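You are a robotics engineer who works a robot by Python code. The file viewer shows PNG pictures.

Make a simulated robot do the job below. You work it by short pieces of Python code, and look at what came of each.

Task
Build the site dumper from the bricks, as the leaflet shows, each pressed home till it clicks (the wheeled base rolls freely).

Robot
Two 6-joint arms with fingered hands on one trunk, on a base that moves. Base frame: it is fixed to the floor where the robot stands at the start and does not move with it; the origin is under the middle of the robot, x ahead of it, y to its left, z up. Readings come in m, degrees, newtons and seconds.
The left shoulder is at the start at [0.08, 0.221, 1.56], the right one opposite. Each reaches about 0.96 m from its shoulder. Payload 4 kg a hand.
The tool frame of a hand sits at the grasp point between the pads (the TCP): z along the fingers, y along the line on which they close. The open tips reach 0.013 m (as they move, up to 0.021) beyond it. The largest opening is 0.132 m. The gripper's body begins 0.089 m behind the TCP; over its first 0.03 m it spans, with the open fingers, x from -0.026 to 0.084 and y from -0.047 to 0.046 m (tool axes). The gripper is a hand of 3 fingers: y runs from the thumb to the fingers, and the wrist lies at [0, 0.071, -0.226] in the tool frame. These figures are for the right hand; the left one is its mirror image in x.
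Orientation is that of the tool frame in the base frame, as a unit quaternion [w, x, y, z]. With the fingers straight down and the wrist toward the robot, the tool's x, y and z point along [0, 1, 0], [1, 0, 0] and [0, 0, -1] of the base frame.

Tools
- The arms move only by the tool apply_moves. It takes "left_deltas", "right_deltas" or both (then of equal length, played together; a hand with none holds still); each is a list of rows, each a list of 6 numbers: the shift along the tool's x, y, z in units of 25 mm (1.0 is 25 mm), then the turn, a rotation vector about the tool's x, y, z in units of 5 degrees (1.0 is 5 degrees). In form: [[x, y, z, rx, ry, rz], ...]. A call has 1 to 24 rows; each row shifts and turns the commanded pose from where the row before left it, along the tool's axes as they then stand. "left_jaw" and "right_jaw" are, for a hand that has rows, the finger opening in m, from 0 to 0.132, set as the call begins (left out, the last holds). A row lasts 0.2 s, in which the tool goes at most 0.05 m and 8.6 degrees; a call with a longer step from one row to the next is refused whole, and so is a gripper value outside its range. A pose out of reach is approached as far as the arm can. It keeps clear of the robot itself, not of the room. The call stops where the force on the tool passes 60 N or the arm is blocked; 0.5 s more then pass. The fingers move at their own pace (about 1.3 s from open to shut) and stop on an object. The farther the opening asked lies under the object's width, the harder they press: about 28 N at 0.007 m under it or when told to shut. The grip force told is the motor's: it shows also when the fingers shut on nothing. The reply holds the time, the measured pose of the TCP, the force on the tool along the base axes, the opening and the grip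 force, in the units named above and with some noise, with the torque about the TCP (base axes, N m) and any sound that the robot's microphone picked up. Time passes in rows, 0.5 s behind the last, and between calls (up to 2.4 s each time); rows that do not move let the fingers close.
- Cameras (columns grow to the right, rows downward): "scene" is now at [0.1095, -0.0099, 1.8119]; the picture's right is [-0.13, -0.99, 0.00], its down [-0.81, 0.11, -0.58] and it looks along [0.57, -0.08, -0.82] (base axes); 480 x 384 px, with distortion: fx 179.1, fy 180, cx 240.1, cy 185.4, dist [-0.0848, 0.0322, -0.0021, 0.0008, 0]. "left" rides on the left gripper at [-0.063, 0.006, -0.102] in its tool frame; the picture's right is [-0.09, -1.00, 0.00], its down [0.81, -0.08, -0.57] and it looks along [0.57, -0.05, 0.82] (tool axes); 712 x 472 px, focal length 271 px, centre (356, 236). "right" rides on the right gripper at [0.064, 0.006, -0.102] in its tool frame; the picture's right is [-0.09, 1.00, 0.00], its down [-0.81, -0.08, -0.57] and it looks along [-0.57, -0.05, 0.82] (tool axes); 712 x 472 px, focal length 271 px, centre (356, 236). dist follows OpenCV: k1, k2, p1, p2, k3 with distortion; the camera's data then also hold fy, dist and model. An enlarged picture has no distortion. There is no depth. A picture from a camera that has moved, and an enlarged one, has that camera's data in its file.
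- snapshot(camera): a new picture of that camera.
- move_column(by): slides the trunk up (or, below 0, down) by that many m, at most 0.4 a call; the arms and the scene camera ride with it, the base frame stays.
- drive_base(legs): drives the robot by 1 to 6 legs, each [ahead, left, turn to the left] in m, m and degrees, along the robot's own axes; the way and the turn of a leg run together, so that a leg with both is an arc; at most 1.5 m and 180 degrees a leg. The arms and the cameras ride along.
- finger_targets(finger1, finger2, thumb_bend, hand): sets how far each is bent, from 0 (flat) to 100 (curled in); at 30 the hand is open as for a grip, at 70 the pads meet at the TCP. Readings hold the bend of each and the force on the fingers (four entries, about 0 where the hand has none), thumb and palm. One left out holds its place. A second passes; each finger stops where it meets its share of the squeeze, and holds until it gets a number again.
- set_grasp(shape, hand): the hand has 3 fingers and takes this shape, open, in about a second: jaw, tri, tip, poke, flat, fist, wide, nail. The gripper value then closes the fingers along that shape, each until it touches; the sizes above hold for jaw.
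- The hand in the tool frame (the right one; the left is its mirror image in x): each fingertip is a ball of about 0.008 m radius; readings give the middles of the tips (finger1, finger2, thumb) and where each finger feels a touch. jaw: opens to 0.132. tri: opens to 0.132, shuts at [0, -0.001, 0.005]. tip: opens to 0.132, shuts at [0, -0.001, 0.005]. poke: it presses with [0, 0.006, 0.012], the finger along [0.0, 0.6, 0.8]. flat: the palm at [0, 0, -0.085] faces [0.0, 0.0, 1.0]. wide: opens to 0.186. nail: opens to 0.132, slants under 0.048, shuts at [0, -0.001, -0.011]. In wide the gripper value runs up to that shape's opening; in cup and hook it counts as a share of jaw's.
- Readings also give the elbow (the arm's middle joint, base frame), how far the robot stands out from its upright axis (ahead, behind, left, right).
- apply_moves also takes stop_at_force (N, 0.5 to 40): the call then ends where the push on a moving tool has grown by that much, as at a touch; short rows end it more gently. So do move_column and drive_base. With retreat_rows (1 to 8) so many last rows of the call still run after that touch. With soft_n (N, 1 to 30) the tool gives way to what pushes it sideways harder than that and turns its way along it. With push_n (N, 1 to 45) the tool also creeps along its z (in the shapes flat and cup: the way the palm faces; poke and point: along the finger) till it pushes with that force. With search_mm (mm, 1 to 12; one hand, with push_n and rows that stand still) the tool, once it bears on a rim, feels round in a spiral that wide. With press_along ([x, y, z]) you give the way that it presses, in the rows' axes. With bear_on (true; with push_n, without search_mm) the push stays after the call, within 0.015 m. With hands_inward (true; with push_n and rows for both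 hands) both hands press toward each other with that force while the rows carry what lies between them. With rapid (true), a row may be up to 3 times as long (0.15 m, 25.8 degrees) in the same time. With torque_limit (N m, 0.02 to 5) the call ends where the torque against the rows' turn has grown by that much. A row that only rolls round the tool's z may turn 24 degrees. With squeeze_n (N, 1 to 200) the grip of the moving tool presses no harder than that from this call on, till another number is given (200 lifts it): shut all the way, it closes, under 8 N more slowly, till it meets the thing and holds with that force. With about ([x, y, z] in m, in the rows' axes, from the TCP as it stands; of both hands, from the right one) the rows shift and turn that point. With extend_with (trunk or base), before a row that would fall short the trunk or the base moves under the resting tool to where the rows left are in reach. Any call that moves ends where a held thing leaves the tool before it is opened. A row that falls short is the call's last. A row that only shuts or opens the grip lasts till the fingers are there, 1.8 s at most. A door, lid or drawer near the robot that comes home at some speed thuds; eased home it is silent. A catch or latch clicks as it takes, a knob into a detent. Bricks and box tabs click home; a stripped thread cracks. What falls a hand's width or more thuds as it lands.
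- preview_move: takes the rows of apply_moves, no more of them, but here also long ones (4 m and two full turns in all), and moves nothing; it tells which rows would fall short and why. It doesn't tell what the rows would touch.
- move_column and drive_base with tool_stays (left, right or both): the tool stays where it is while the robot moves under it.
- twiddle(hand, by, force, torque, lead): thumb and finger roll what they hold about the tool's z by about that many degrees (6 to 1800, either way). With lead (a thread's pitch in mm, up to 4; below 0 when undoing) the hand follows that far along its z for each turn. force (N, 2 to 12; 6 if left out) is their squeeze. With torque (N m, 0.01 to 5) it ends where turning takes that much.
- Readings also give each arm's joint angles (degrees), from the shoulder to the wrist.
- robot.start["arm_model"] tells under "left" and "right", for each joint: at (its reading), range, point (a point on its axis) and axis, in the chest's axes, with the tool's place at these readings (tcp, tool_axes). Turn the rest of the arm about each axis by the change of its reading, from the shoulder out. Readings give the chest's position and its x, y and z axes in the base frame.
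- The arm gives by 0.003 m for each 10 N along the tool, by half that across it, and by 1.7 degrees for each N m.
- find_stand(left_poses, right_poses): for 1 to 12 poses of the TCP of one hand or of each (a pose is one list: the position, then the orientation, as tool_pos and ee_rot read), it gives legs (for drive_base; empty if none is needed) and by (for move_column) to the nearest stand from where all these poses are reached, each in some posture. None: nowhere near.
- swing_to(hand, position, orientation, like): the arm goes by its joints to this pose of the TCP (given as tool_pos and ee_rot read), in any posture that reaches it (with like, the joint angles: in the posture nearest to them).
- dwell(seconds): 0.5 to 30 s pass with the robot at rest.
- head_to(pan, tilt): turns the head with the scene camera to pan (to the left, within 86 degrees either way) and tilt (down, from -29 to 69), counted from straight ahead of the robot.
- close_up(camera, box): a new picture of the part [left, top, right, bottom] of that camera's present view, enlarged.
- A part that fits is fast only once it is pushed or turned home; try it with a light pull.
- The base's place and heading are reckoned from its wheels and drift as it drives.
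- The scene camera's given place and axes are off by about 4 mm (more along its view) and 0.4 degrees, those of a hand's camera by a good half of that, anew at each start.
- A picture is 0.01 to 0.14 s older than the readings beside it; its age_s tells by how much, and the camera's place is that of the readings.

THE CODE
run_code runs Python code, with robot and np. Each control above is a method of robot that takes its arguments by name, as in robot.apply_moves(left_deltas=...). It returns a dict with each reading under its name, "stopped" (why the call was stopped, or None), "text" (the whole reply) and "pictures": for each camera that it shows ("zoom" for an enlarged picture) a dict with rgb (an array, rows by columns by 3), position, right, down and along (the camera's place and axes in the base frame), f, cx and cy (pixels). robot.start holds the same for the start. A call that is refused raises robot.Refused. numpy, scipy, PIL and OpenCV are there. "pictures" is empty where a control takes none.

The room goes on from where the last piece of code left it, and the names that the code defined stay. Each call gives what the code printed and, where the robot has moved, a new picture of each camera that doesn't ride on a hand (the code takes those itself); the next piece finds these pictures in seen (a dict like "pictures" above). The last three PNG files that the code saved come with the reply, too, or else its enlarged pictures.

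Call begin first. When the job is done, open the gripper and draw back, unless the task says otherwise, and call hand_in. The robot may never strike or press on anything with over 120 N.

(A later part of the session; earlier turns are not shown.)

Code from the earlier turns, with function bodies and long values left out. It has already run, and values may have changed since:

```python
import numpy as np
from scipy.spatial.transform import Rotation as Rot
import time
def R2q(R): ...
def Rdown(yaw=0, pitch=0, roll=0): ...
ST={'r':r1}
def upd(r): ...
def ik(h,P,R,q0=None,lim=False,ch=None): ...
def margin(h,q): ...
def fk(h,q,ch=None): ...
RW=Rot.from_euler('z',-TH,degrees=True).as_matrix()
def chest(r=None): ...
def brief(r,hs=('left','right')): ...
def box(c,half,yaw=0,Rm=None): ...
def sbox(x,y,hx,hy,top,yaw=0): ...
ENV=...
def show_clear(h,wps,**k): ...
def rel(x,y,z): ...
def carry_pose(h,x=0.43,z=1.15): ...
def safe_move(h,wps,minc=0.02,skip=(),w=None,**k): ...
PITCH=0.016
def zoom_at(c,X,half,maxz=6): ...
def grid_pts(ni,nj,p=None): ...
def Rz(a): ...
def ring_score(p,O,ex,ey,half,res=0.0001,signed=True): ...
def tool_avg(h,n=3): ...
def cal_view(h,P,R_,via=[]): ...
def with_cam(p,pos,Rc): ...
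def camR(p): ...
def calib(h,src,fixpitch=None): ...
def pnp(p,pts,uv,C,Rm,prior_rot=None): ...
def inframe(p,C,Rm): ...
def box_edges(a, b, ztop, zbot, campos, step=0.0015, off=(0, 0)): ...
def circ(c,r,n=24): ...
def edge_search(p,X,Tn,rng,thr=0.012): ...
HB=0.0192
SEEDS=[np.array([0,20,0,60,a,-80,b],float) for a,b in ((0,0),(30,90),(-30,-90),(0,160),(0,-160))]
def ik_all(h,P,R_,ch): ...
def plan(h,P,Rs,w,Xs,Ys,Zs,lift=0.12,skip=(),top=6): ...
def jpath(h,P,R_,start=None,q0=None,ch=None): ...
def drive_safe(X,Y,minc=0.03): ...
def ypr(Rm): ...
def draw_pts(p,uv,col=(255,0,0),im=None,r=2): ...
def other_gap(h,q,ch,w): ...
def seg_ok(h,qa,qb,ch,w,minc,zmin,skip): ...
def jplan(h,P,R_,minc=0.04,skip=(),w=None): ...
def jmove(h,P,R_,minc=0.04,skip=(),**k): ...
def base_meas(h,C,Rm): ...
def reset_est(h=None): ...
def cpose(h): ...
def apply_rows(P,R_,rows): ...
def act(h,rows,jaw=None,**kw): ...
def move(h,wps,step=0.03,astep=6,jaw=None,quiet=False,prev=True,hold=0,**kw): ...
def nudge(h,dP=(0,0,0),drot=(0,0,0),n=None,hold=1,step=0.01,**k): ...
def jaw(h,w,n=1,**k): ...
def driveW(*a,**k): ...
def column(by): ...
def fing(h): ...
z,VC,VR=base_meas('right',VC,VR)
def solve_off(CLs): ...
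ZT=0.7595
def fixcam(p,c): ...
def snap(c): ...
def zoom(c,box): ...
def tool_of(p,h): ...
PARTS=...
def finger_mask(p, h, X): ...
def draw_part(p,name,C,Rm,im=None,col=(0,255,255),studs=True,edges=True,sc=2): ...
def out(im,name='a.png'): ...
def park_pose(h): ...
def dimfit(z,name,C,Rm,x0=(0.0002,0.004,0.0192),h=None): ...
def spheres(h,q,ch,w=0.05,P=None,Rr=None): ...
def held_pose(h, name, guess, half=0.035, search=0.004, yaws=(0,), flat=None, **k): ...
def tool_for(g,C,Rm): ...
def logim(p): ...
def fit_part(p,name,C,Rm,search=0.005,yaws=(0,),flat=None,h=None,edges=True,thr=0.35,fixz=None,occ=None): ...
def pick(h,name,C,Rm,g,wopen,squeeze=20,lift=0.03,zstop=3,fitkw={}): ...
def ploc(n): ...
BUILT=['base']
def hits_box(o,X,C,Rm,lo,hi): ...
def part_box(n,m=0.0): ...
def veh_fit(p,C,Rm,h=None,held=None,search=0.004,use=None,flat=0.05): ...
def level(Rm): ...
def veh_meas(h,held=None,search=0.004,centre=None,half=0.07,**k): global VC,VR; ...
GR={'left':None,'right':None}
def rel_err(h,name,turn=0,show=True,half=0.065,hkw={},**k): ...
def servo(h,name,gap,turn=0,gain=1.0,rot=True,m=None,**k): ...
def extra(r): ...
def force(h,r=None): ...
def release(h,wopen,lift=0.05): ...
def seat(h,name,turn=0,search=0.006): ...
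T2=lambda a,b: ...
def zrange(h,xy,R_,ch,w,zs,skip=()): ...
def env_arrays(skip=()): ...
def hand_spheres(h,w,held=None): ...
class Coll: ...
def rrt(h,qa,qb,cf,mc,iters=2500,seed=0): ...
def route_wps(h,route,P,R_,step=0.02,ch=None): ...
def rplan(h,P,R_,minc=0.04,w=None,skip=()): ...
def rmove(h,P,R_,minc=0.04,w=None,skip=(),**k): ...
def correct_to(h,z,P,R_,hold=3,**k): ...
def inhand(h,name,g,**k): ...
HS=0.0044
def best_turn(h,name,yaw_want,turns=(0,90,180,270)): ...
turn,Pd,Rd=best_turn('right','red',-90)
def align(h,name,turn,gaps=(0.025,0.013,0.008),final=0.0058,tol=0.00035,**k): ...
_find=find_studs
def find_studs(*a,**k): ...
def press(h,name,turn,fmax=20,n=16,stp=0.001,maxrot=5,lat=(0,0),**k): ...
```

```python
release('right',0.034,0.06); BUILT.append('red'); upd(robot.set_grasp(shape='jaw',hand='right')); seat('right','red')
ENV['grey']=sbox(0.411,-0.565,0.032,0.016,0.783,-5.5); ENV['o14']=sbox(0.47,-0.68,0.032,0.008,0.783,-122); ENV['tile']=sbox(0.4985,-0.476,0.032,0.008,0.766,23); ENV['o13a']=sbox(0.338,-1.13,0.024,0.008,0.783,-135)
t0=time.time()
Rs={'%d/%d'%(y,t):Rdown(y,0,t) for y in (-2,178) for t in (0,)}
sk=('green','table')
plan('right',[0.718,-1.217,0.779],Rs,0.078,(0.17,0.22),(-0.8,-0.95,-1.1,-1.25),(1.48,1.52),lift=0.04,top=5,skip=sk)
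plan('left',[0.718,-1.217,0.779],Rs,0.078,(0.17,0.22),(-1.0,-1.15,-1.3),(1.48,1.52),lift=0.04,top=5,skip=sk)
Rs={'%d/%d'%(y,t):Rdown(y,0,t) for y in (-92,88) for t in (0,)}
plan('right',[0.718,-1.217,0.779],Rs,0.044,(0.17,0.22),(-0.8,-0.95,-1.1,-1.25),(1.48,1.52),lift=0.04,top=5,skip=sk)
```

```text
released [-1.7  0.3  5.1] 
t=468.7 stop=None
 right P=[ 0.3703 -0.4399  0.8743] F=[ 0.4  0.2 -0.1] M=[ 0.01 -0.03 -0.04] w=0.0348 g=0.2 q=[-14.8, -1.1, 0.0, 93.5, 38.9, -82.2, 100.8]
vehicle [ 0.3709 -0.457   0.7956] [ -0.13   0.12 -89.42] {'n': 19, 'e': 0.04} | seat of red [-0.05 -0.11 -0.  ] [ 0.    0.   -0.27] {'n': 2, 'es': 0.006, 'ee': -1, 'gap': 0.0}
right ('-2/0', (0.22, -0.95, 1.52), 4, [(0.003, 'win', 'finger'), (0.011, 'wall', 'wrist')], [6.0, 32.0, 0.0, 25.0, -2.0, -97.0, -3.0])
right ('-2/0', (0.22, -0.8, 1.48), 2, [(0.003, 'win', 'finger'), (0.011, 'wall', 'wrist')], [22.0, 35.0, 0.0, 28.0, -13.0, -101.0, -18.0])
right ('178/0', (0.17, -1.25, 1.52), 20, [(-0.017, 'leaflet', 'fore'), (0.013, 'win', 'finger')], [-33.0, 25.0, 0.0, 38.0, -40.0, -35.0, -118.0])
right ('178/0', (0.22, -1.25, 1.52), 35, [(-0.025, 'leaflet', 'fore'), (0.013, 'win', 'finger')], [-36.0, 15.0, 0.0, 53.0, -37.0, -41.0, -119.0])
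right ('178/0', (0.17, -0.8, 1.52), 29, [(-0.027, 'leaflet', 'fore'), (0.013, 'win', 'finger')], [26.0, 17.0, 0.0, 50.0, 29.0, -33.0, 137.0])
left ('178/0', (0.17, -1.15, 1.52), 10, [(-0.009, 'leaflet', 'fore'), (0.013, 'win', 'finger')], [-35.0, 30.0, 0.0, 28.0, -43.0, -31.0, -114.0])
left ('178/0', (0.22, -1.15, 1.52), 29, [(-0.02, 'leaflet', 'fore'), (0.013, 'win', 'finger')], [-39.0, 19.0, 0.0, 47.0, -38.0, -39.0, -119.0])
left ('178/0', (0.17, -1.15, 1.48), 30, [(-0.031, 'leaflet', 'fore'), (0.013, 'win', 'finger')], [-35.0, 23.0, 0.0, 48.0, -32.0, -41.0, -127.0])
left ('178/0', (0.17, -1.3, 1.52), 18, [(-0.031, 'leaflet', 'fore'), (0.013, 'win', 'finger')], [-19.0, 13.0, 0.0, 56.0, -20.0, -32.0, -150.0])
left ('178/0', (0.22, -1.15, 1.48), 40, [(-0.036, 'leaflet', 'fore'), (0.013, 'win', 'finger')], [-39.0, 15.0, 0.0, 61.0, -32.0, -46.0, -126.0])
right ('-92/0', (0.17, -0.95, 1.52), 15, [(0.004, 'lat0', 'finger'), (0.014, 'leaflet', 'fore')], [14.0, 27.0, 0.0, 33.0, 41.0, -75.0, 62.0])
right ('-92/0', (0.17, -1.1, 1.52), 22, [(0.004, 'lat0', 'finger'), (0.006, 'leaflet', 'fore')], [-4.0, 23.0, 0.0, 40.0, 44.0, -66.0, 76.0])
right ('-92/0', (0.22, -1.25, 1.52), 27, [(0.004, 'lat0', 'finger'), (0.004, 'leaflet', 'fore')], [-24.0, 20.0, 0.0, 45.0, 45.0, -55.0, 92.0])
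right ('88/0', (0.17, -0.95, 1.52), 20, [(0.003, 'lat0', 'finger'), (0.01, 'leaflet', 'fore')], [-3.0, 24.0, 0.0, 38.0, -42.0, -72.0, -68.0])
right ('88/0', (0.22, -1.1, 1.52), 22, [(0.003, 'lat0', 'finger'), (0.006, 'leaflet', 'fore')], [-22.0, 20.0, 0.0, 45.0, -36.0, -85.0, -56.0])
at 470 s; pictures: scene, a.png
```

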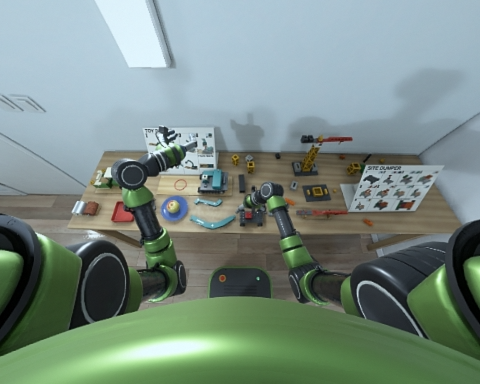

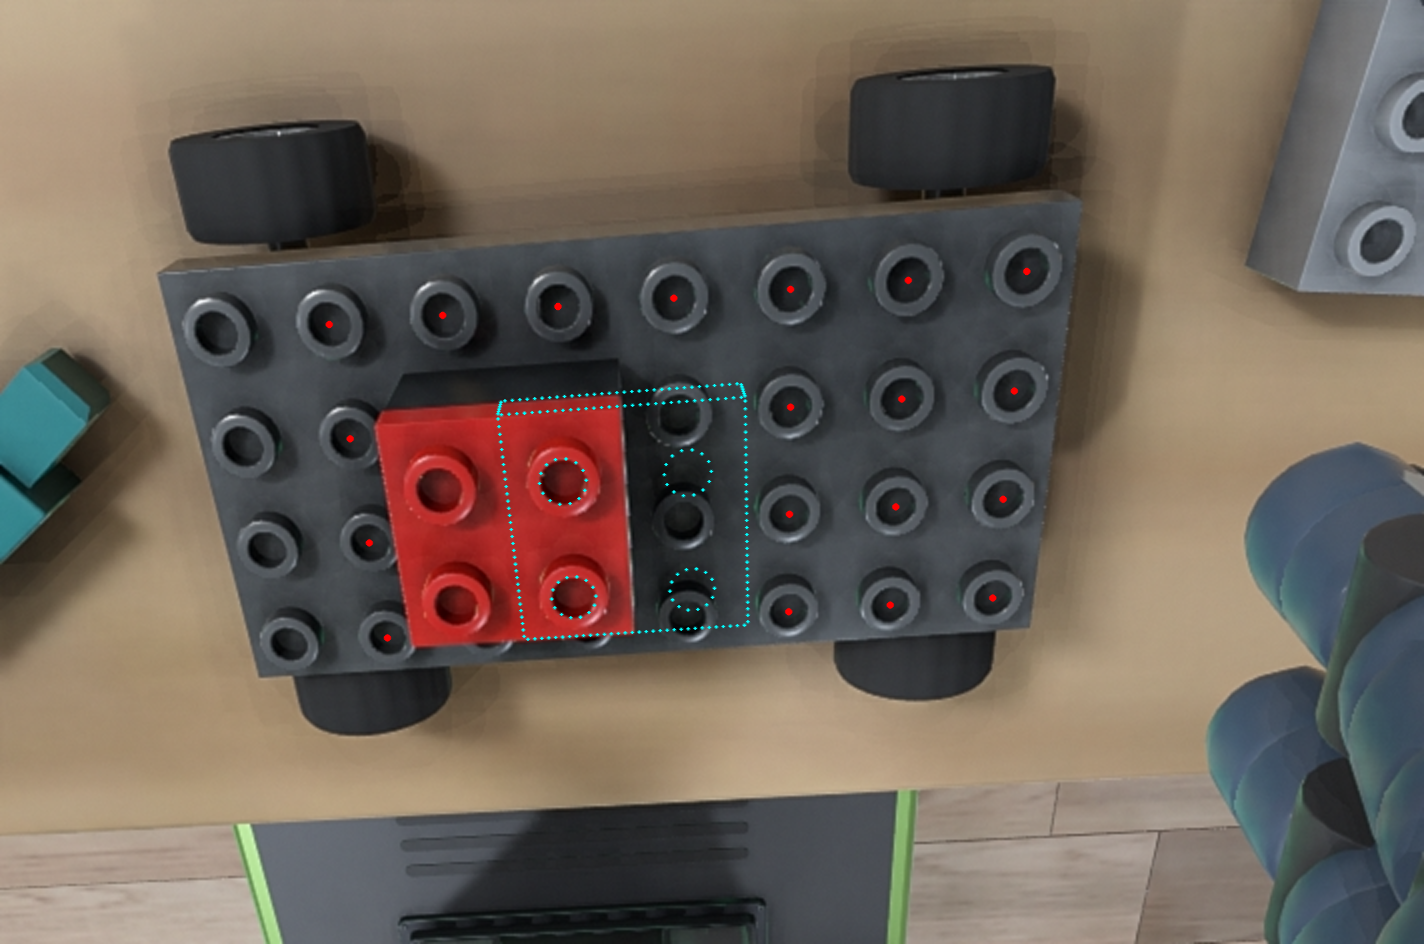

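```python
def veh_find(h,held=None,half=0.085,shifts=(-2,-1,0,1,2),jsh=(0,),show=True):
    global VC,VR
    z=zoom_at(h,VC,half); hd=None
    if held: Pt,Rt=tool_of(z,h); hd=(held[0],Pt+Rt@held[1][0],Rt@held[1][1])
    res=[]
    for k in shifts:
      for j in jsh:
        try: C,Rm,info,UV=veh_fit(z,VC+VR@np.array([k*PITCH,j*PITCH,0]),level(VR),h,hd,0.008)
        except Exception as ex: continue
        if info['n']>=4 and info['e']<0.15: res.append((info['n'],k,j,C,Rm,info,UV))
    res.sort(key=lambda a:-a[0]); print('hypotheses',[(a[1],a[2],a[0]) for a in res]); _,k,j,VC,VR,info,UV=res[0]
    print('vehicle',VC,ypr(VR),info); env_veh()
    if show:
        im=None
        for b in BUILT: im=draw_part(z,b,VC+VR@ploc(b),VR,im=im,studs=False)
        out(draw_pts(z,(UV+0.5)*2-0.5,(255,0,0),im,3))
    return z
def env_veh():
    ENV['veh']=sbox(VC[0],VC[1],0.065,0.047,VC[2],ypr(VR)[2])
    for b in BUILT[1:]:
        c=VC+VR@ploc(b); ENV['v_'+b]=sbox(c[0],c[1],PARTS[b][0]*.008,PARTS[b][1]*.008,c[2],ypr(VR)[2])
z=veh_find('right')
def optimise(h,C,yaw,w,skip,pr=(-0,0),rr=(0,0),off=(0,0),n=500,lift=0.035,seed=0,Xr=(0.05,0.26)):
    rnd=np.random.default_rng(seed); cf=Coll(h,w,skip); cf.O=np.array([[9,9,9,0.]]); cf.H,nm=hand_spheres(h,w,None); cf.nm=cf.nm[:18]+nm; cf.rad=np.r_[cf.rad[:18],cf.H[:,3]]
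    lo=np.array([Xr[0],C[1]-0.65,1.36,pr[0],rr[0],off[0]]);hi=np.array([Xr[1],C[1]+0.65,1.57,pr[1],rr[1],off[1]]); lo[1]=max(lo[1],-1.30)
    best=(-9,None,None,None);qs=None
    for it in range(n):
        x=lo+(hi-lo)*rnd.random(6) if (it<n//3 or best[1] is None) else np.clip(best[1]+(hi-lo)*rnd.normal(0,1,6)*rnd.choice([0.03,0.1]),lo,hi)
        R_=Rdown(yaw,x[3],x[4]); P=np.array(C)+Rdown(yaw)[:,0]*x[5]-R_[:,2]*0.005; cf.ch=(x[:3],np.eye(3))
        if np.linalg.norm(P+R_@[0,0.071,-0.226]-x[:3]-[0.074,0.221*(1 if h=='left' else -1),0])>0.715: continue
        q,e=ik(h,P,R_,best[2] if best[2] is not None and it>n//3 else SEEDS[0],ch=cf.ch)
        if e>1e-3 or q[5]>0 or q[3]<0: continue
        for k in (4,6): q[k]=(q[k]+180)%360-180
        q2,e=ik(h,P+[0,0,lift],R_,q,ch=cf.ch); m=min(margin(h,q),margin(h,q2),q[3]-18)
        sc=min(cf(q),cf(q2),0.035)-max(0,8-m)*0.002-0.0002*(abs(x[3])+abs(x[4]))-0.1*abs(x[5])
        if sc>best[0]: best=(sc,x,q,(round(m),cf(q,True)[:3],cf(q2,True)[:3]))
    print(h,yaw,'score %.3f'%best[0],best[1],None if best[2] is None else best[2].round(0),best[3]); return best
t0=time.time(); ENV['plate']=sbox(0.697,-1.408,0.032,0.032,0.77,30)
for h in ('right','left'):
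    for yaw in (-92,88): optimise(h,[0.718,-1.217,ZT+0.0135],yaw,0.044,('green','table'),(-8,8),(-15,15),(-0.016,0.016))
    optimise(h,[0.718,-1.217,ZT+0.0135],-2,0.076,('green','table','win'),(-5,5),(-15,15))
print(time.time()-t0)
```

```text
hypotheses [(-1, 0, 26), (0, 0, 21), (-2, 0, 17), (1, 0, 12), (2, 0, 9)]
vehicle [ 0.3707 -0.441   0.7956] [ -0.11   0.03 -89.38] {'n': 26, 'e': 0.059}
right -92 score 0.017 [  0.2485  -1.0185   1.5349  -8.     -11.3075   0.012 ] [ 10.  25.   0.  31.  47. -80.  68.] (13, (0.022, 'win', 'finger'), (0.023, 'wall', 'cam'))
right 88 score 0.011 [ 0.26   -0.7908  1.5261  8.     11.619  -0.016 ] [ 21.  26.   0.  34. -38. -65. -94.] (16, (0.017, 'lat0', 'finger'), (0.017, 'wall', 'wrist'))
right -2 score 0.030 [ 0.26   -1.2478  1.5341  5.      9.7736  0.    ] [-26.  29.   0.  27.  23. -85.  17.] (9, (0.033, 'wall', 'wrist'), (0.033, 'wall', 'wrist'))
left -92 score 0.013 [ 0.2339 -1.2981  1.4889 -8.     -9.2378  0.0063] [-29.  32.   0.  28. -38. -92. -58.] (10, (0.017, 'lat0', 'finger'), (0.02, 'leaflet', 'elbow'))
left 88 score 0.011 [ 0.26   -1.0474  1.43    7.7967 11.6824 -0.016 ] [-38.  39.   0.  30.  37. -63. 114.] (12, (0.016, 'wall', 'wrist'), (0.016, 'wall', 'wrist'))
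left -2 score 0.031 [ 0.2573 -1.2935  1.5414  5.      1.8898  0.    ] [-19.  24.   0.  36.   9. -94.  16.] (11, (0.032, 'wall', 'wrist'), (0.032, 'wall', 'wrist'))
20.54481053352356
at 470 s; pictures: a.png
```

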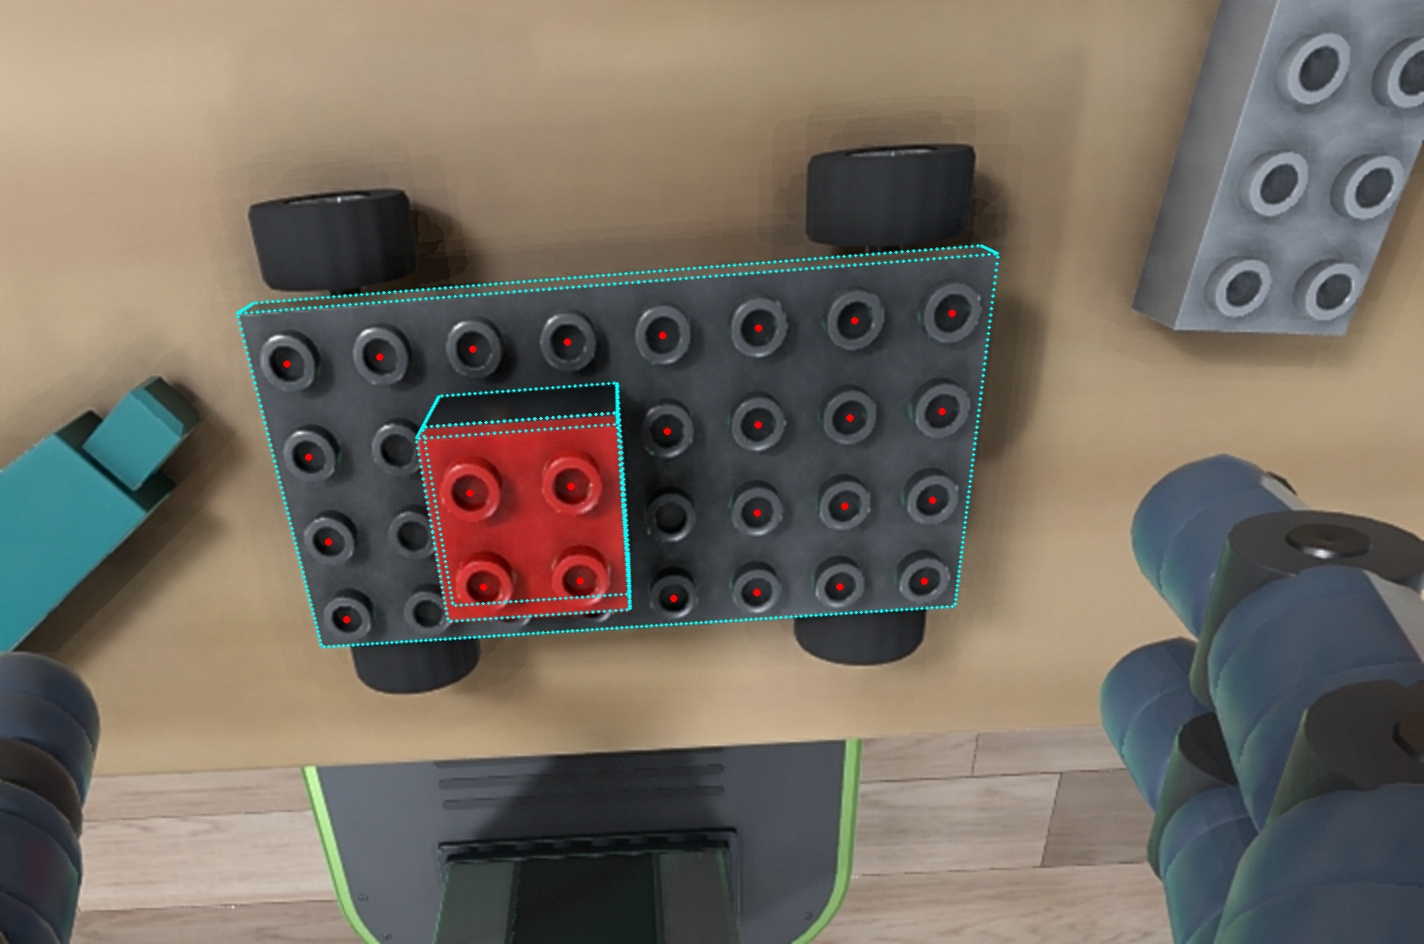

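```python
nudge('right',(0,0,0.01)); column(0.055)
def locate(h,name,C,Rm,search=0.008,yaws=(-6,-3,0,3,6),**k):
    C=np.array(C,float); z=zoom_at(h,C,max(PARTS[name][:2])*0.008+0.022); C2,R2,info=fit_part(z,name,C,Rm,search=search,yaws=yaws,flat=0.3,h=h,**k)
    print(name,C2,ypr(R2),info); out(draw_part(z,name,C2,R2)); return C2,level(R2)
rmove('right',[0.411,-0.565,0.85],Rdown(-5.5),jaw=0.08,hold=3)
GC,GRm=locate('right','grey',[0.413,-0.565,ZT+HB+HS],Rz(-95.5))
```

```text
chest [-0.0735 -0.3875  1.5533] None
route 3 min clearance 0.040 [[0.451, -0.51, 0.885]]
t=477.7 stop=None
 right P=[ 0.4101 -0.5653  0.8495] F=[-0.1  0.2 -0.3] M=[0.02 0.01 0.01] w=0.0808 g=0.0 q=[-4.2, 19.2, 0.0, 53.9, 6.9, -112.5, 10.5]
grey [ 0.4138 -0.5631  0.7832] [ -0.22  -0.51 -95.46] {'n': 8, 'es': 0.016, 'ee': 0.047, 'gap': 0.05}
at 478 s; pictures: scene, a.png
```

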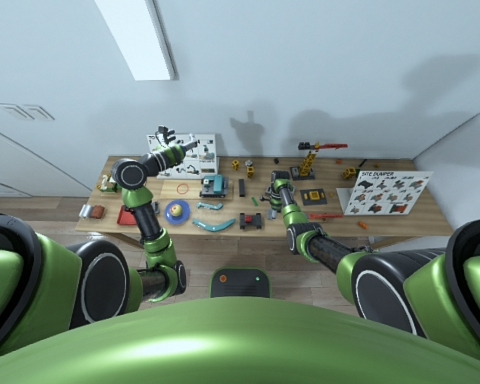

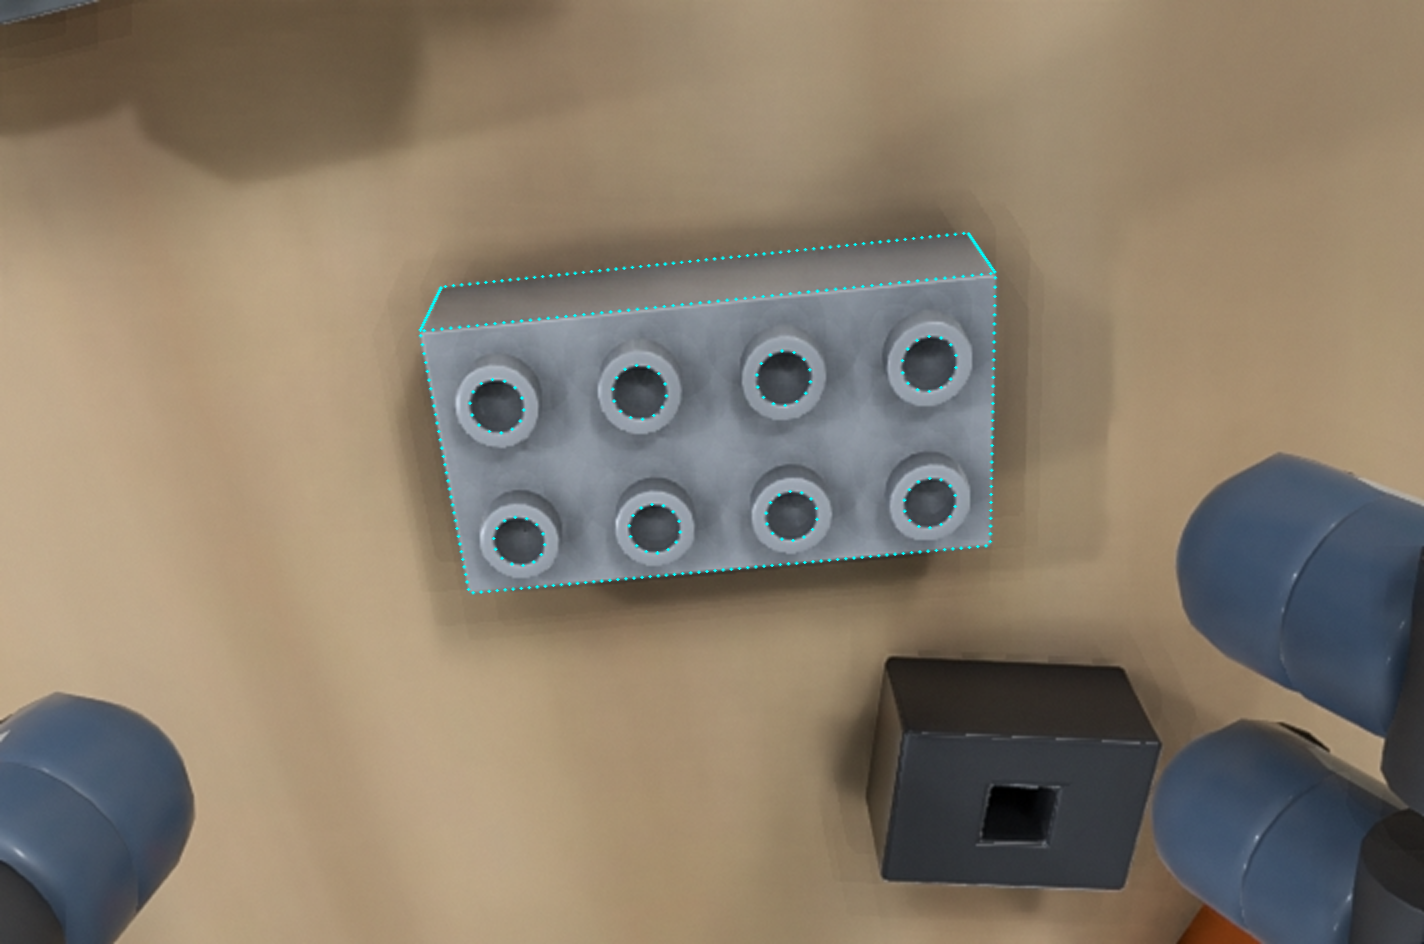

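```python
g=(np.array([0,0,-0.0045]),Rdown(0).T@Rz(-90))
gg=pick('right','grey',GC,GRm,g,0.08,squeeze=26,lift=0.03); GR['right']=('grey',gg); ENV.pop('grey')
turn,Pd,Rd=best_turn('right','grey',0,(0,180)); print(turn,Pd)
safe_move('right',[([0.413,-0.563,0.85],cpose('right')[1]),(Pd+[0,0,0.04],Rd)],hold=3,minc=0.01)
z=veh_find('right',GR['right'],shifts=(-1,0,1))
```

```text
pick corr [  3.0034  -1.2956 -26.3762] [ 0.2081 -0.1783  0.1711] {'n': 8, 'es': 0.014, 'ee': 0.047, 'gap': 0.04}
t=483.3 stop=None
 right P=[ 0.4167 -0.5652  0.7901] F=[ 0.1 -0.  -0.4] M=[ 0.02 -0.01 -0.02] w=0.0808 g=0.0 q=[-4.0, 38.4, 0.0, 7.4, 6.3, -85.3, 6.5]
  >> right hand out of reach, approached as far as the arm can: row 4 (row 4: the arm is stretched; short by 0.004 m and 0.0 degrees)
t=485.4 stop=None
 right P=[ 0.4166 -0.5641  0.7912] F=[-0.3  1.3  5.1] M=[-0.04 -0.   -0.03] w=0.0484 g=5.1 q=[-4.0, 38.5, 0.0, 7.3, 6.4, -85.4, 6.5]
   tips [[0.0116, 0.0331, 0.0057], [-0.0118, 0.0318, 0.0045], [0.0004, -0.0321, 0.0039]] ff [1.6, 2.8, 0.0, 0.0, 4.7, 0.0] {'right_touch': [[0.0106, 0.0284, 0.0091], [-0.0114, 0.0285, 0.0106], [-0.0029, -0.0293, 0.0085]]}
in hand [ 0.3403  1.1484 -4.9148] rot dev [ 4.3207 -1.1728  0.8715] {'n': 0, 'es': -1, 'ee': 0.042, 'gap': 0.0} w 0.0406 8.4
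0 [ 0.3704 -0.4733  0.8098]
UNSAFE right
   ((0.032, 'cw1', 'tip'), -28, 0, [-4.0, 58.0, 0.0, -26.0, 7.0, -71.0, 5.0])
   ((0.027, 'v_red', 'tip'), -42, 0, [-17.0, 62.0, 0.0, -40.0, 12.0, -57.0, 6.0])
Traceback (most recent call last):
  File "code89", line 5, in <module>
    safe_move('right',[([0.413,-0.563,0.85],cpose('right')[1]),(Pd+[0,0,0.04],Rd)],hold=3,minc=0.01)
    ~~~~~~~~~^^^^^^^^^^^^^^^^^^^^^^^^^^^^^^^^^^^^^^^^^^^^^^^^^^^^^^^^^^^^^^^^^^^^^^^^^^^^^^^^^^^^^^^
  File "code27", line 8, in safe_move
    print('UNSAFE',h); [print('  ',x) for x in res]; raise RuntimeError('unsafe')
                                                     ^^^^^^^^^^^^^^^^^^^^^^^^^^^^
RuntimeError: unsafe
at 486 s; pictures: scene, a.png
```

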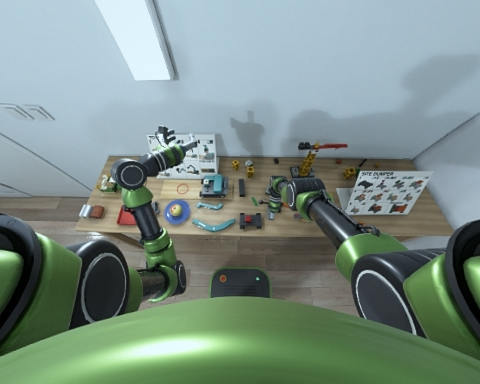

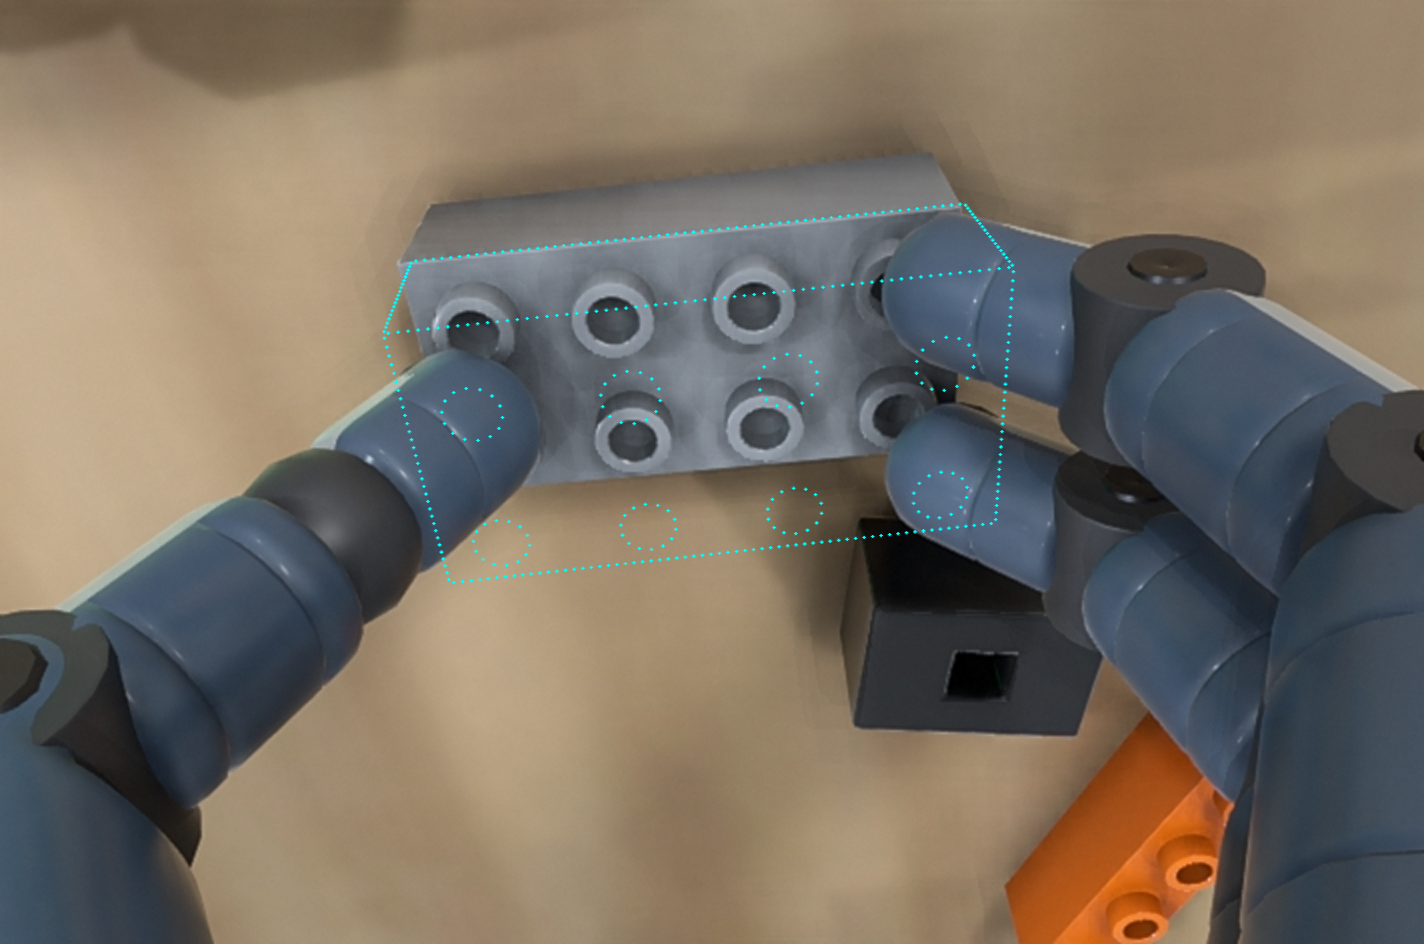

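```python
GR['right']=None; r=upd(robot.dwell(seconds=0.5)); brief(r,('right',)); fing('right')
C,Rm=locate('right','grey',GC,GRm,search=0.005)
```

```text
t=486.9 stop=None
 right P=[ 0.4176 -0.5657  0.7951] F=[-0.7 -0.1  3.3] M=[-0.03 -0.05 -0.01] w=0.0400 g=12.7 q=[-4.0, 41.4, 0.0, 1.7, 6.3, -82.6, 6.2]
   tips [[0.0124, 0.0272, 0.0042], [-0.0121, 0.0269, 0.0053], [-0.0002, -0.0274, 0.0047]] ff [4.8, 4.6, 0.0, 0.1, 9.6, 0.1] {'right_touch': [[0.0097, 0.0256, 0.0131], [-0.0092, 0.0259, 0.013], [-0.0027, -0.0309, 0.0145]]}
grey [ 0.4152 -0.5627  0.7828] [ -0.64  -0.63 -94.68] {'n': 6, 'es': 0.039, 'ee': 0.051, 'gap': 0.02}
at 487 s; pictures: scene, a.png
```

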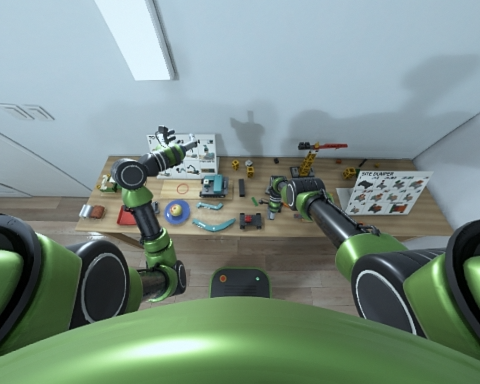

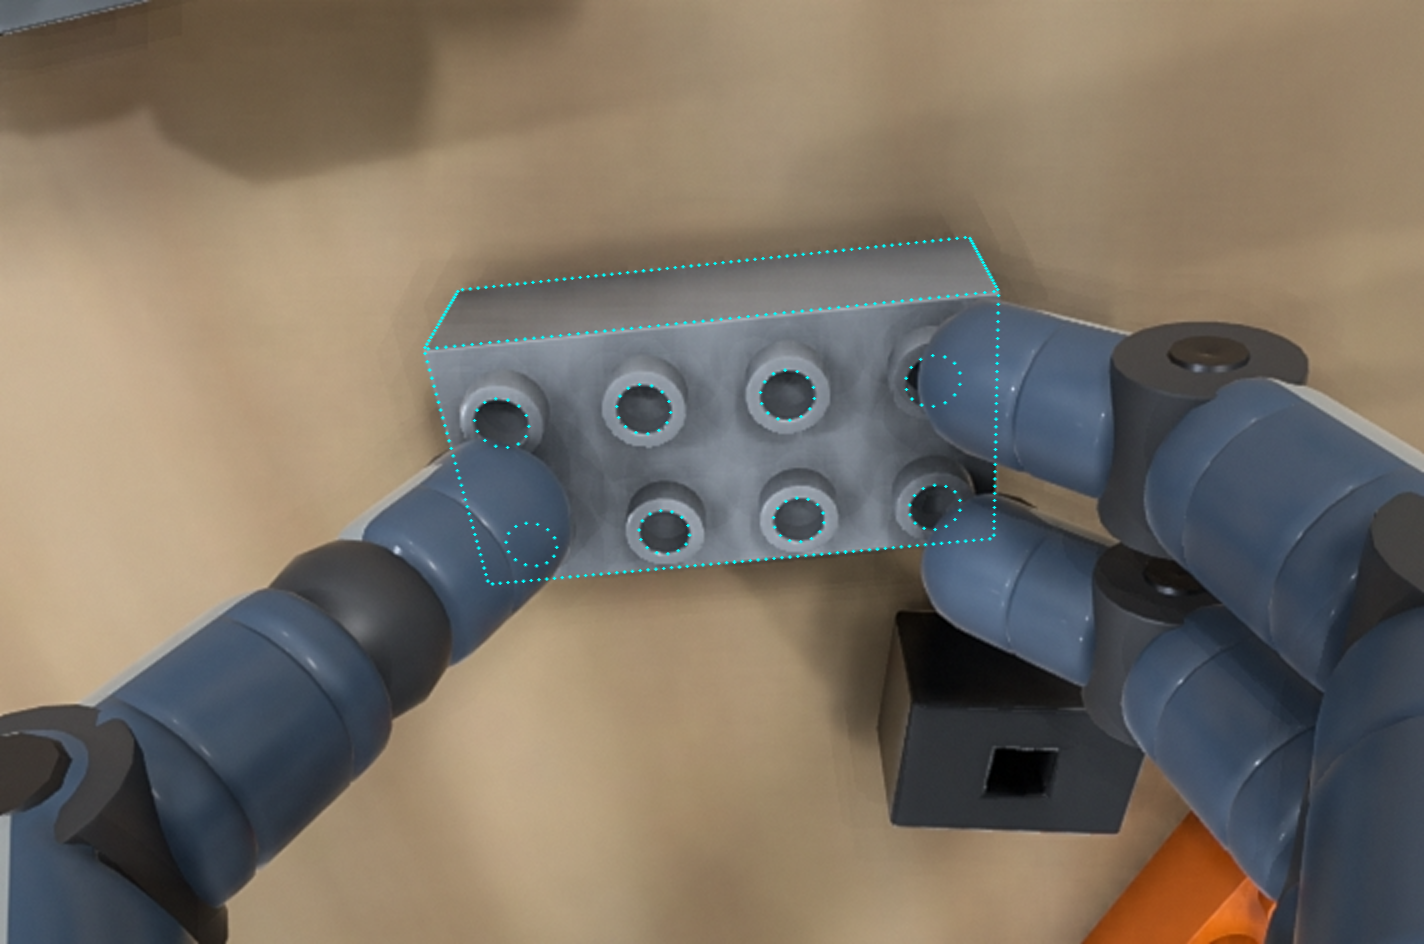

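```python
r=jaw('right',0.08,n=2); column(0.028); brief(ST['r'],('right',))
qa=np.array(ST['r']['right_joint angles']); Pn=np.array([0.414,-0.563,0.885]); Rn=Rdown(-5.5,5,0); qb=ik_all('right',Pn,Rn,chest()); print(qb)
for t in np.linspace(0,1,6): print(fk('right',qa+(qb-qa)*t)[0])
def swing(h,P,R_,like):
    r=upd(robot.swing_to(hand=h,position=[float(x) for x in RW.T@np.array(P)],orientation=R2q(RW.T@R_),like=[float(x) for x in like])); reset_est(h); brief(r,(h,)); return r
swing('right',Pn,Rn,qb)
```

```text
chest [-0.0728 -0.3868  1.5803] None
t=490.1 stop=None
 right P=[ 0.4167 -0.5648  0.8223] F=[-0.3 -1.   0.3] M=[-0.01  0.02 -0.02] w=0.0800 g=0.0 q=[-4.0, 41.9, 0.0, 0.7, 6.4, -82.2, 6.1]
[  -4.7101   15.9197    0.       60.901     6.3913 -111.3113   10.8725]
[ 0.4136 -0.5642  0.8242]
[ 0.4248 -0.5626  0.8251]
[ 0.4306 -0.5617  0.8319]
[ 0.4307 -0.5614  0.8444]
[ 0.4252 -0.5618  0.8622]
[ 0.414 -0.563  0.885]
t=493.2 stop=None
 right P=[ 0.4125 -0.5632  0.8853] F=[-1.  -0.6  0.3] M=[0.01 0.01 0.03] w=0.0800 g=0.0 q=[-4.8, 15.2, 0.0, 62.2, 6.5, -111.7, 11.1]
at 493 s; pictures: scene
```

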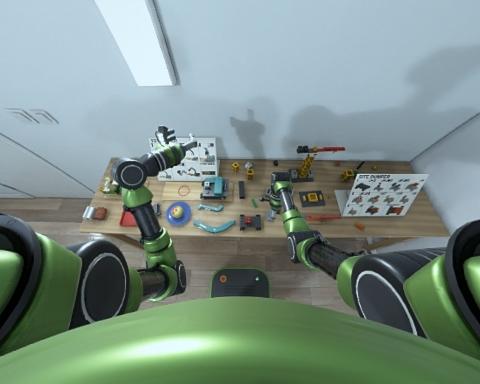

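```python
_nudge=nudge
def nudge(h,dP=(0,0,0),drot=(0,0,0),**k):
    P,R_=cpose(h); q,e=ik(h,P+np.array(dP,float),Rot.from_rotvec(np.radians(drot)).as_matrix()@R_)
    if e>1e-3 or q[3]<15 or margin(h,q)<0.5: raise RuntimeError('nudge out of range %s'%q.round(0))
    r=_nudge(h,dP,drot,**k)
    if 'out of reach' in r['text']: brief(r,(h,)); raise RuntimeError('fell short')
    return r
ENV['grey']=sbox(0.415,-0.563,0.032,0.016,0.783,-5)
rmove('right',*park_pose('right')); column(-0.08)
rmove('left',[0.414,-0.563,0.86],Rdown(175),jaw=0.08,hold=3)
GC,GRm=locate('left','grey',GC,GRm)
print(ik('left',np.array([0.414,-0.563,0.778]),Rdown(175)))
```

```text
route 2 min clearance 0.040 []
t=501.0 stop=None
 right P=[ 0.4824 -0.5926  1.3732] F=[ 0.4 -0.3  0.6] M=[-0.01  0.02  0.01] w=0.0800 g=0.0 q=[13.8, -0.5, 0.0, 142.7, 55.0, -85.1, 69.2]
chest [-0.0728 -0.3872  1.5023] None
route 2 min clearance 0.040 []
t=517.8 stop=None
 left P=[ 0.4134 -0.5629  0.8586] F=[ 0.1 -0.2 -0.1] M=[-0.02  0.04 -0.01] w=0.0792 g=0.1 q=[-49.2, 23.2, 0.0, 58.7, -33.1, -55.5, -123.0]
grey [ 0.415  -0.5643  0.7825] [ -0.23  -0.46 -94.87] {'n': 8, 'es': 0.013, 'ee': 0.044, 'gap': 0.04}
(array([-48.9358,  38.2447,   0.    ,  16.4654, -51.036 , -34.7135, -98.2063]), 0.0)
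at 518 s; pictures: scene, a.png
```

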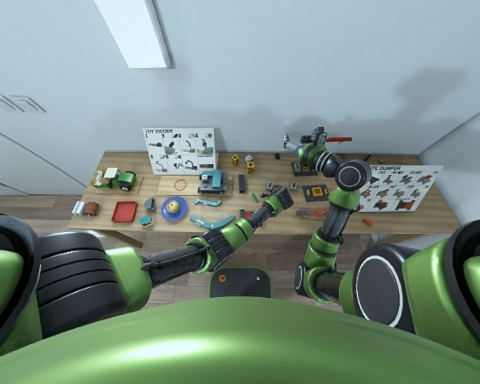

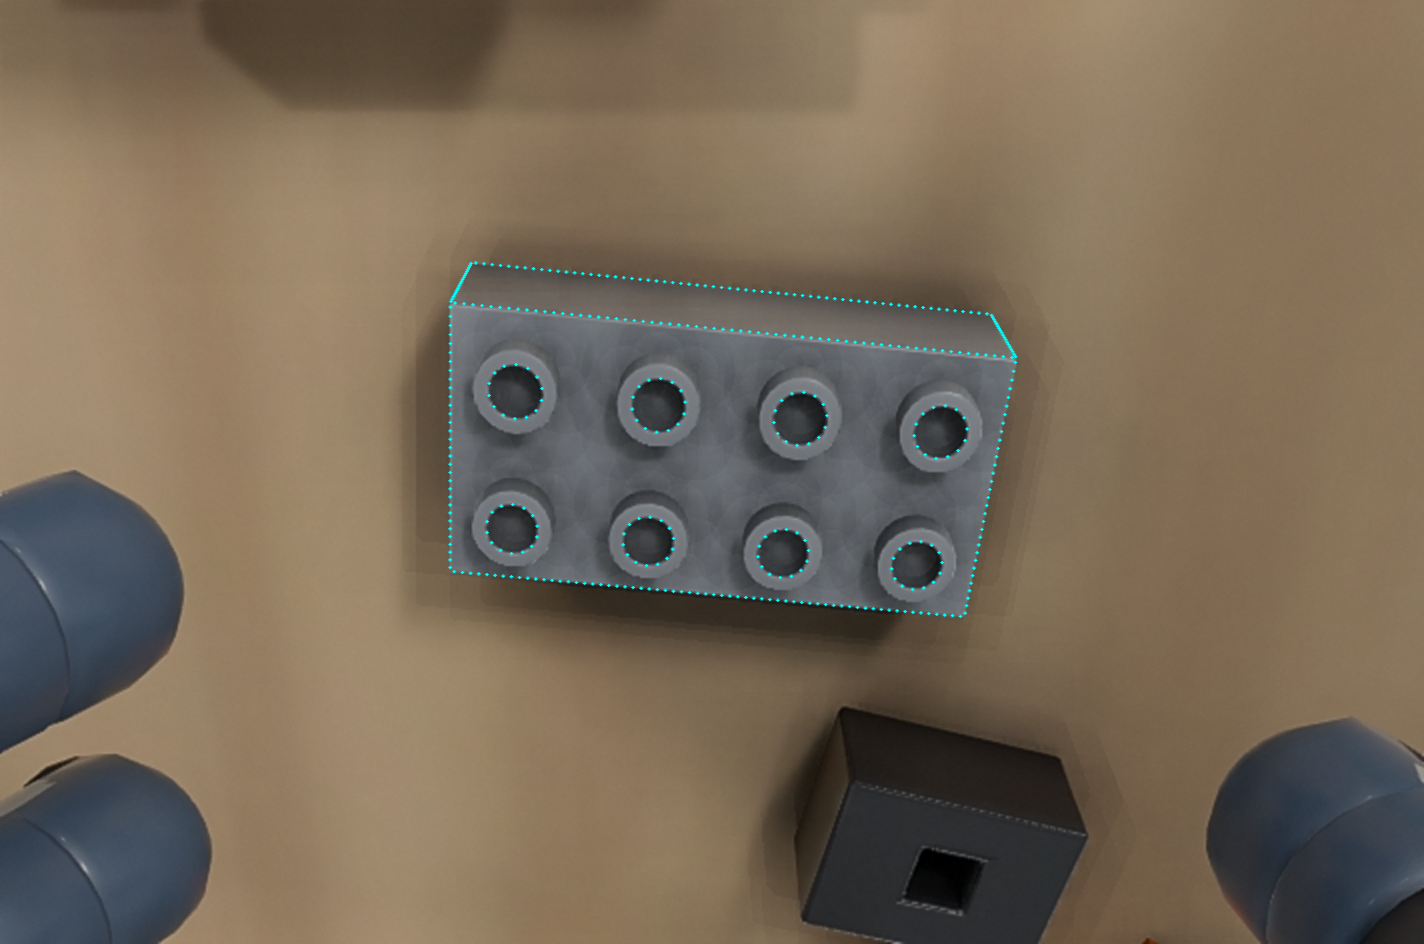

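```python
column(-0.04); GC[2]=ZT+HB+HS
g=(np.array([0,0,-0.0045]),Rdown(180).T@Rz(-90))
gg=pick('left','grey',GC,GRm,g,0.08,squeeze=26,lift=0.03); GR['left']=('grey',gg); ENV.pop('grey')
```

```text
chest [-0.0745 -0.3884  1.4626] None
pick corr [  1.4417  -0.3315 -26.4378] [-0.1212  0.0609  0.2747] {'n': 8, 'es': 0.023, 'ee': 0.053, 'gap': 0.04}
t=523.3 stop=None
 left P=[ 0.4172 -0.5648  0.7808] F=[ 1.  -0.1 -1. ] M=[ 0.01  0.02 -0.01] w=0.0792 g=0.0 q=[-49.0, 27.1, 0.0, 45.6, -36.9, -47.8, -117.1]
t=524.9 stop=None
 left P=[ 0.4169 -0.5647  0.7805] F=[-0.1 -1.6 -0.6] M=[-0.   -0.03  0.02] w=0.0573 g=26.1 q=[-49.0, 27.1, 0.0, 45.6, -37.0, -47.7, -117.0]
   tips [[-0.0116, 0.0373, 0.0046], [0.0115, 0.037, 0.0047], [-0.0002, -0.0361, 0.0031]] ff [12.9, 12.7, 0.1, 0.0, 25.7, 0.0] {'left_touch': [[-0.0109, 0.0321, 0.0057], [0.0126, 0.0318, 0.0043], [0.0004, -0.0313, 0.0027]]}
in hand [ 0.4222 -0.0389 -4.4826] rot dev [ 0.7732  0.6531 -0.0726] {'n': 8, 'es': 0.019, 'ee': 0.068, 'gap': 0.01} w 0.0573 26.3
at 527 s; pictures: scene, a.png
```

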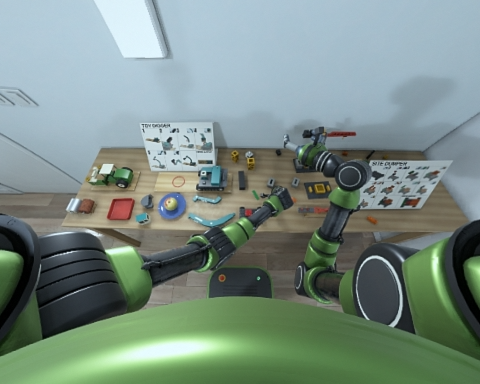

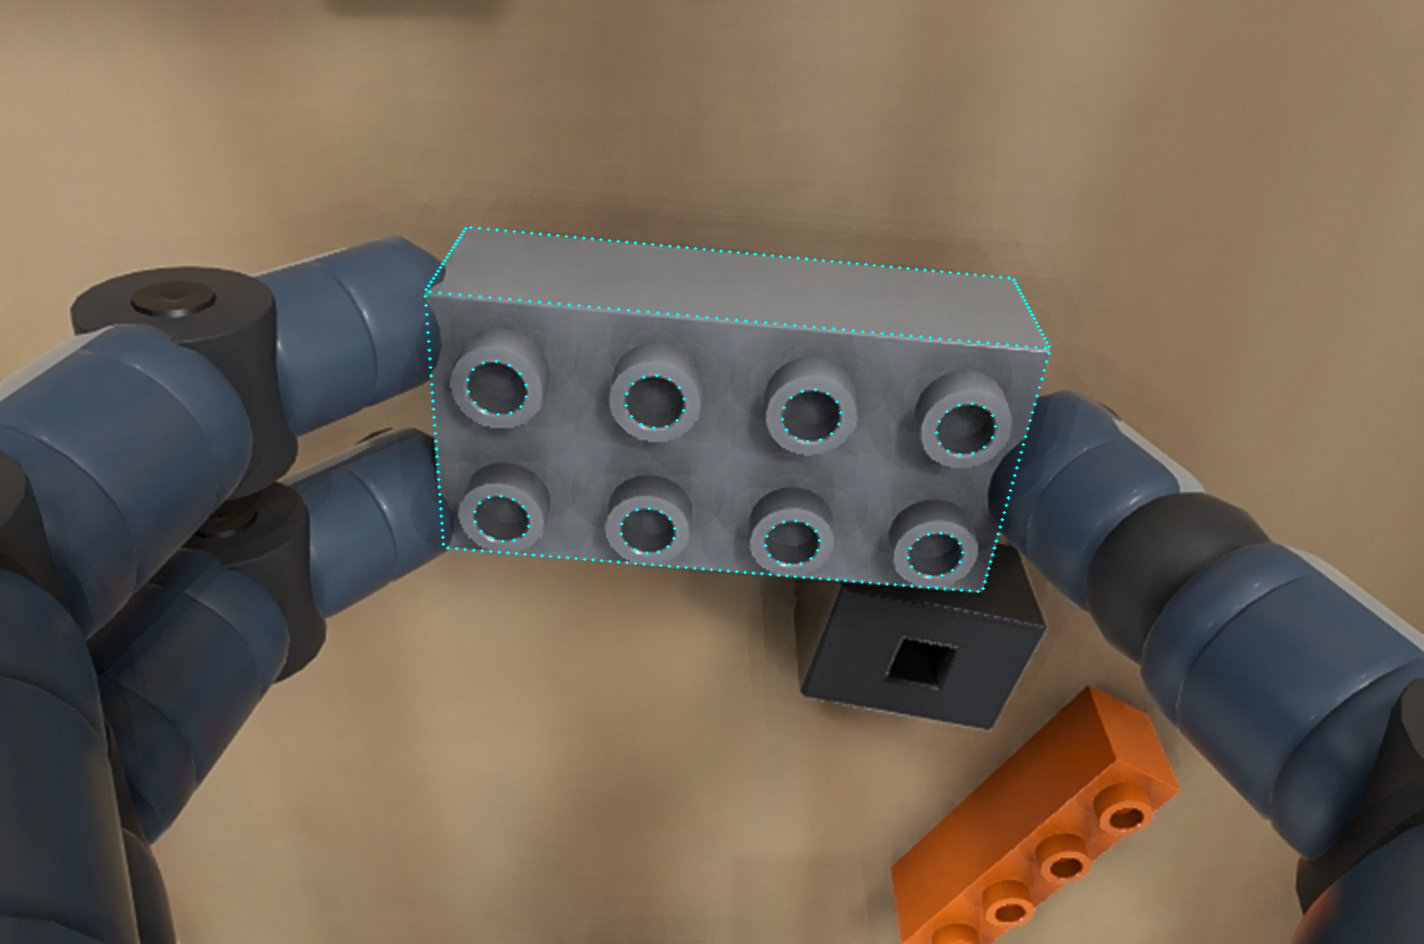

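```python
turn,Pd,Rd=best_turn('left','grey',180,(0,180)); print(turn,Pd)
safe_move('left',[([0.415,-0.563,0.86],cpose('left')[1]),(Pd+[0,0,0.05],Rd)],hold=3,minc=0.01)
z=veh_find('left',GR['left'],shifts=(-1,0,1),show=False)
m=align('left','grey',turn,centre=VC+VR@[-0.005,0,0.01])
```

```text
0 [ 0.371  -0.4726  0.8103]
t=528.5 stop=None
 left P=[ 0.3724 -0.4743  0.8636] F=[ 0.1  0.3 -0.3] M=[ 0.01 -0.01  0.02] w=0.0573 g=25.7 q=[-46.3, 7.4, 0.0, 88.2, -29.9, -69.3, -129.4]
hypotheses [(0, 0, 18), (-1, 0, 16), (1, 0, 13)]
vehicle [ 0.3715 -0.4447  0.7977] [ -0.29  -0.05 -89.73] {'n': 18, 'e': 0.072}
err i,j,gap [-1.79 -0.36 50.84] rot [0.31 0.11 0.19] held {'n': 8, 'es': 0.017, 'ee': 0.051, 'gap': 0.04} veh {'n': 18, 'e': 0.063}
err i,j,gap [-2.26  0.54 23.06] rot [0.29 0.19 0.21] held {'n': 8, 'es': 0.015, 'ee': 0.048, 'gap': 0.05} veh {'n': 14, 'e': 0.079}
err i,j,gap [-0.5  -0.19 13.11] rot [-0.23 -0.22  0.21] held {'n': 8, 'es': 0.016, 'ee': 0.061, 'gap': 0.08} veh {'n': 12, 'e': 0.084}
err i,j,gap [-0.26 -0.43  8.26] rot [-0.49 -0.19 -0.28] held {'n': 8, 'es': 0.016, 'ee': 0.067, 'gap': 0.08} veh {'n': 12, 'e': 0.062}
err i,j,gap [1.44 0.35 5.27] rot [-0.55 -0.29 -0.29] held {'n': 8, 'es': 0.015, 'ee': 0.067, 'gap': 0.08} veh {'n': 10, 'e': 0.069}
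err i,j,gap [-0.04 -0.7   5.68] rot [-0.43 -0.24 -0.22] held {'n': 8, 'es': 0.015, 'ee': 0.07, 'gap': 0.08} veh {'n': 10, 'e': 0.06}
err i,j,gap [ 0.21 -0.18  6.16] rot [-0.47 -0.17 -0.22] held {'n': 8, 'es': 0.017, 'ee': 0.064, 'gap': 0.08} veh {'n': 11, 'e': 0.085}
at 537 s; pictures: scene, a.png
```

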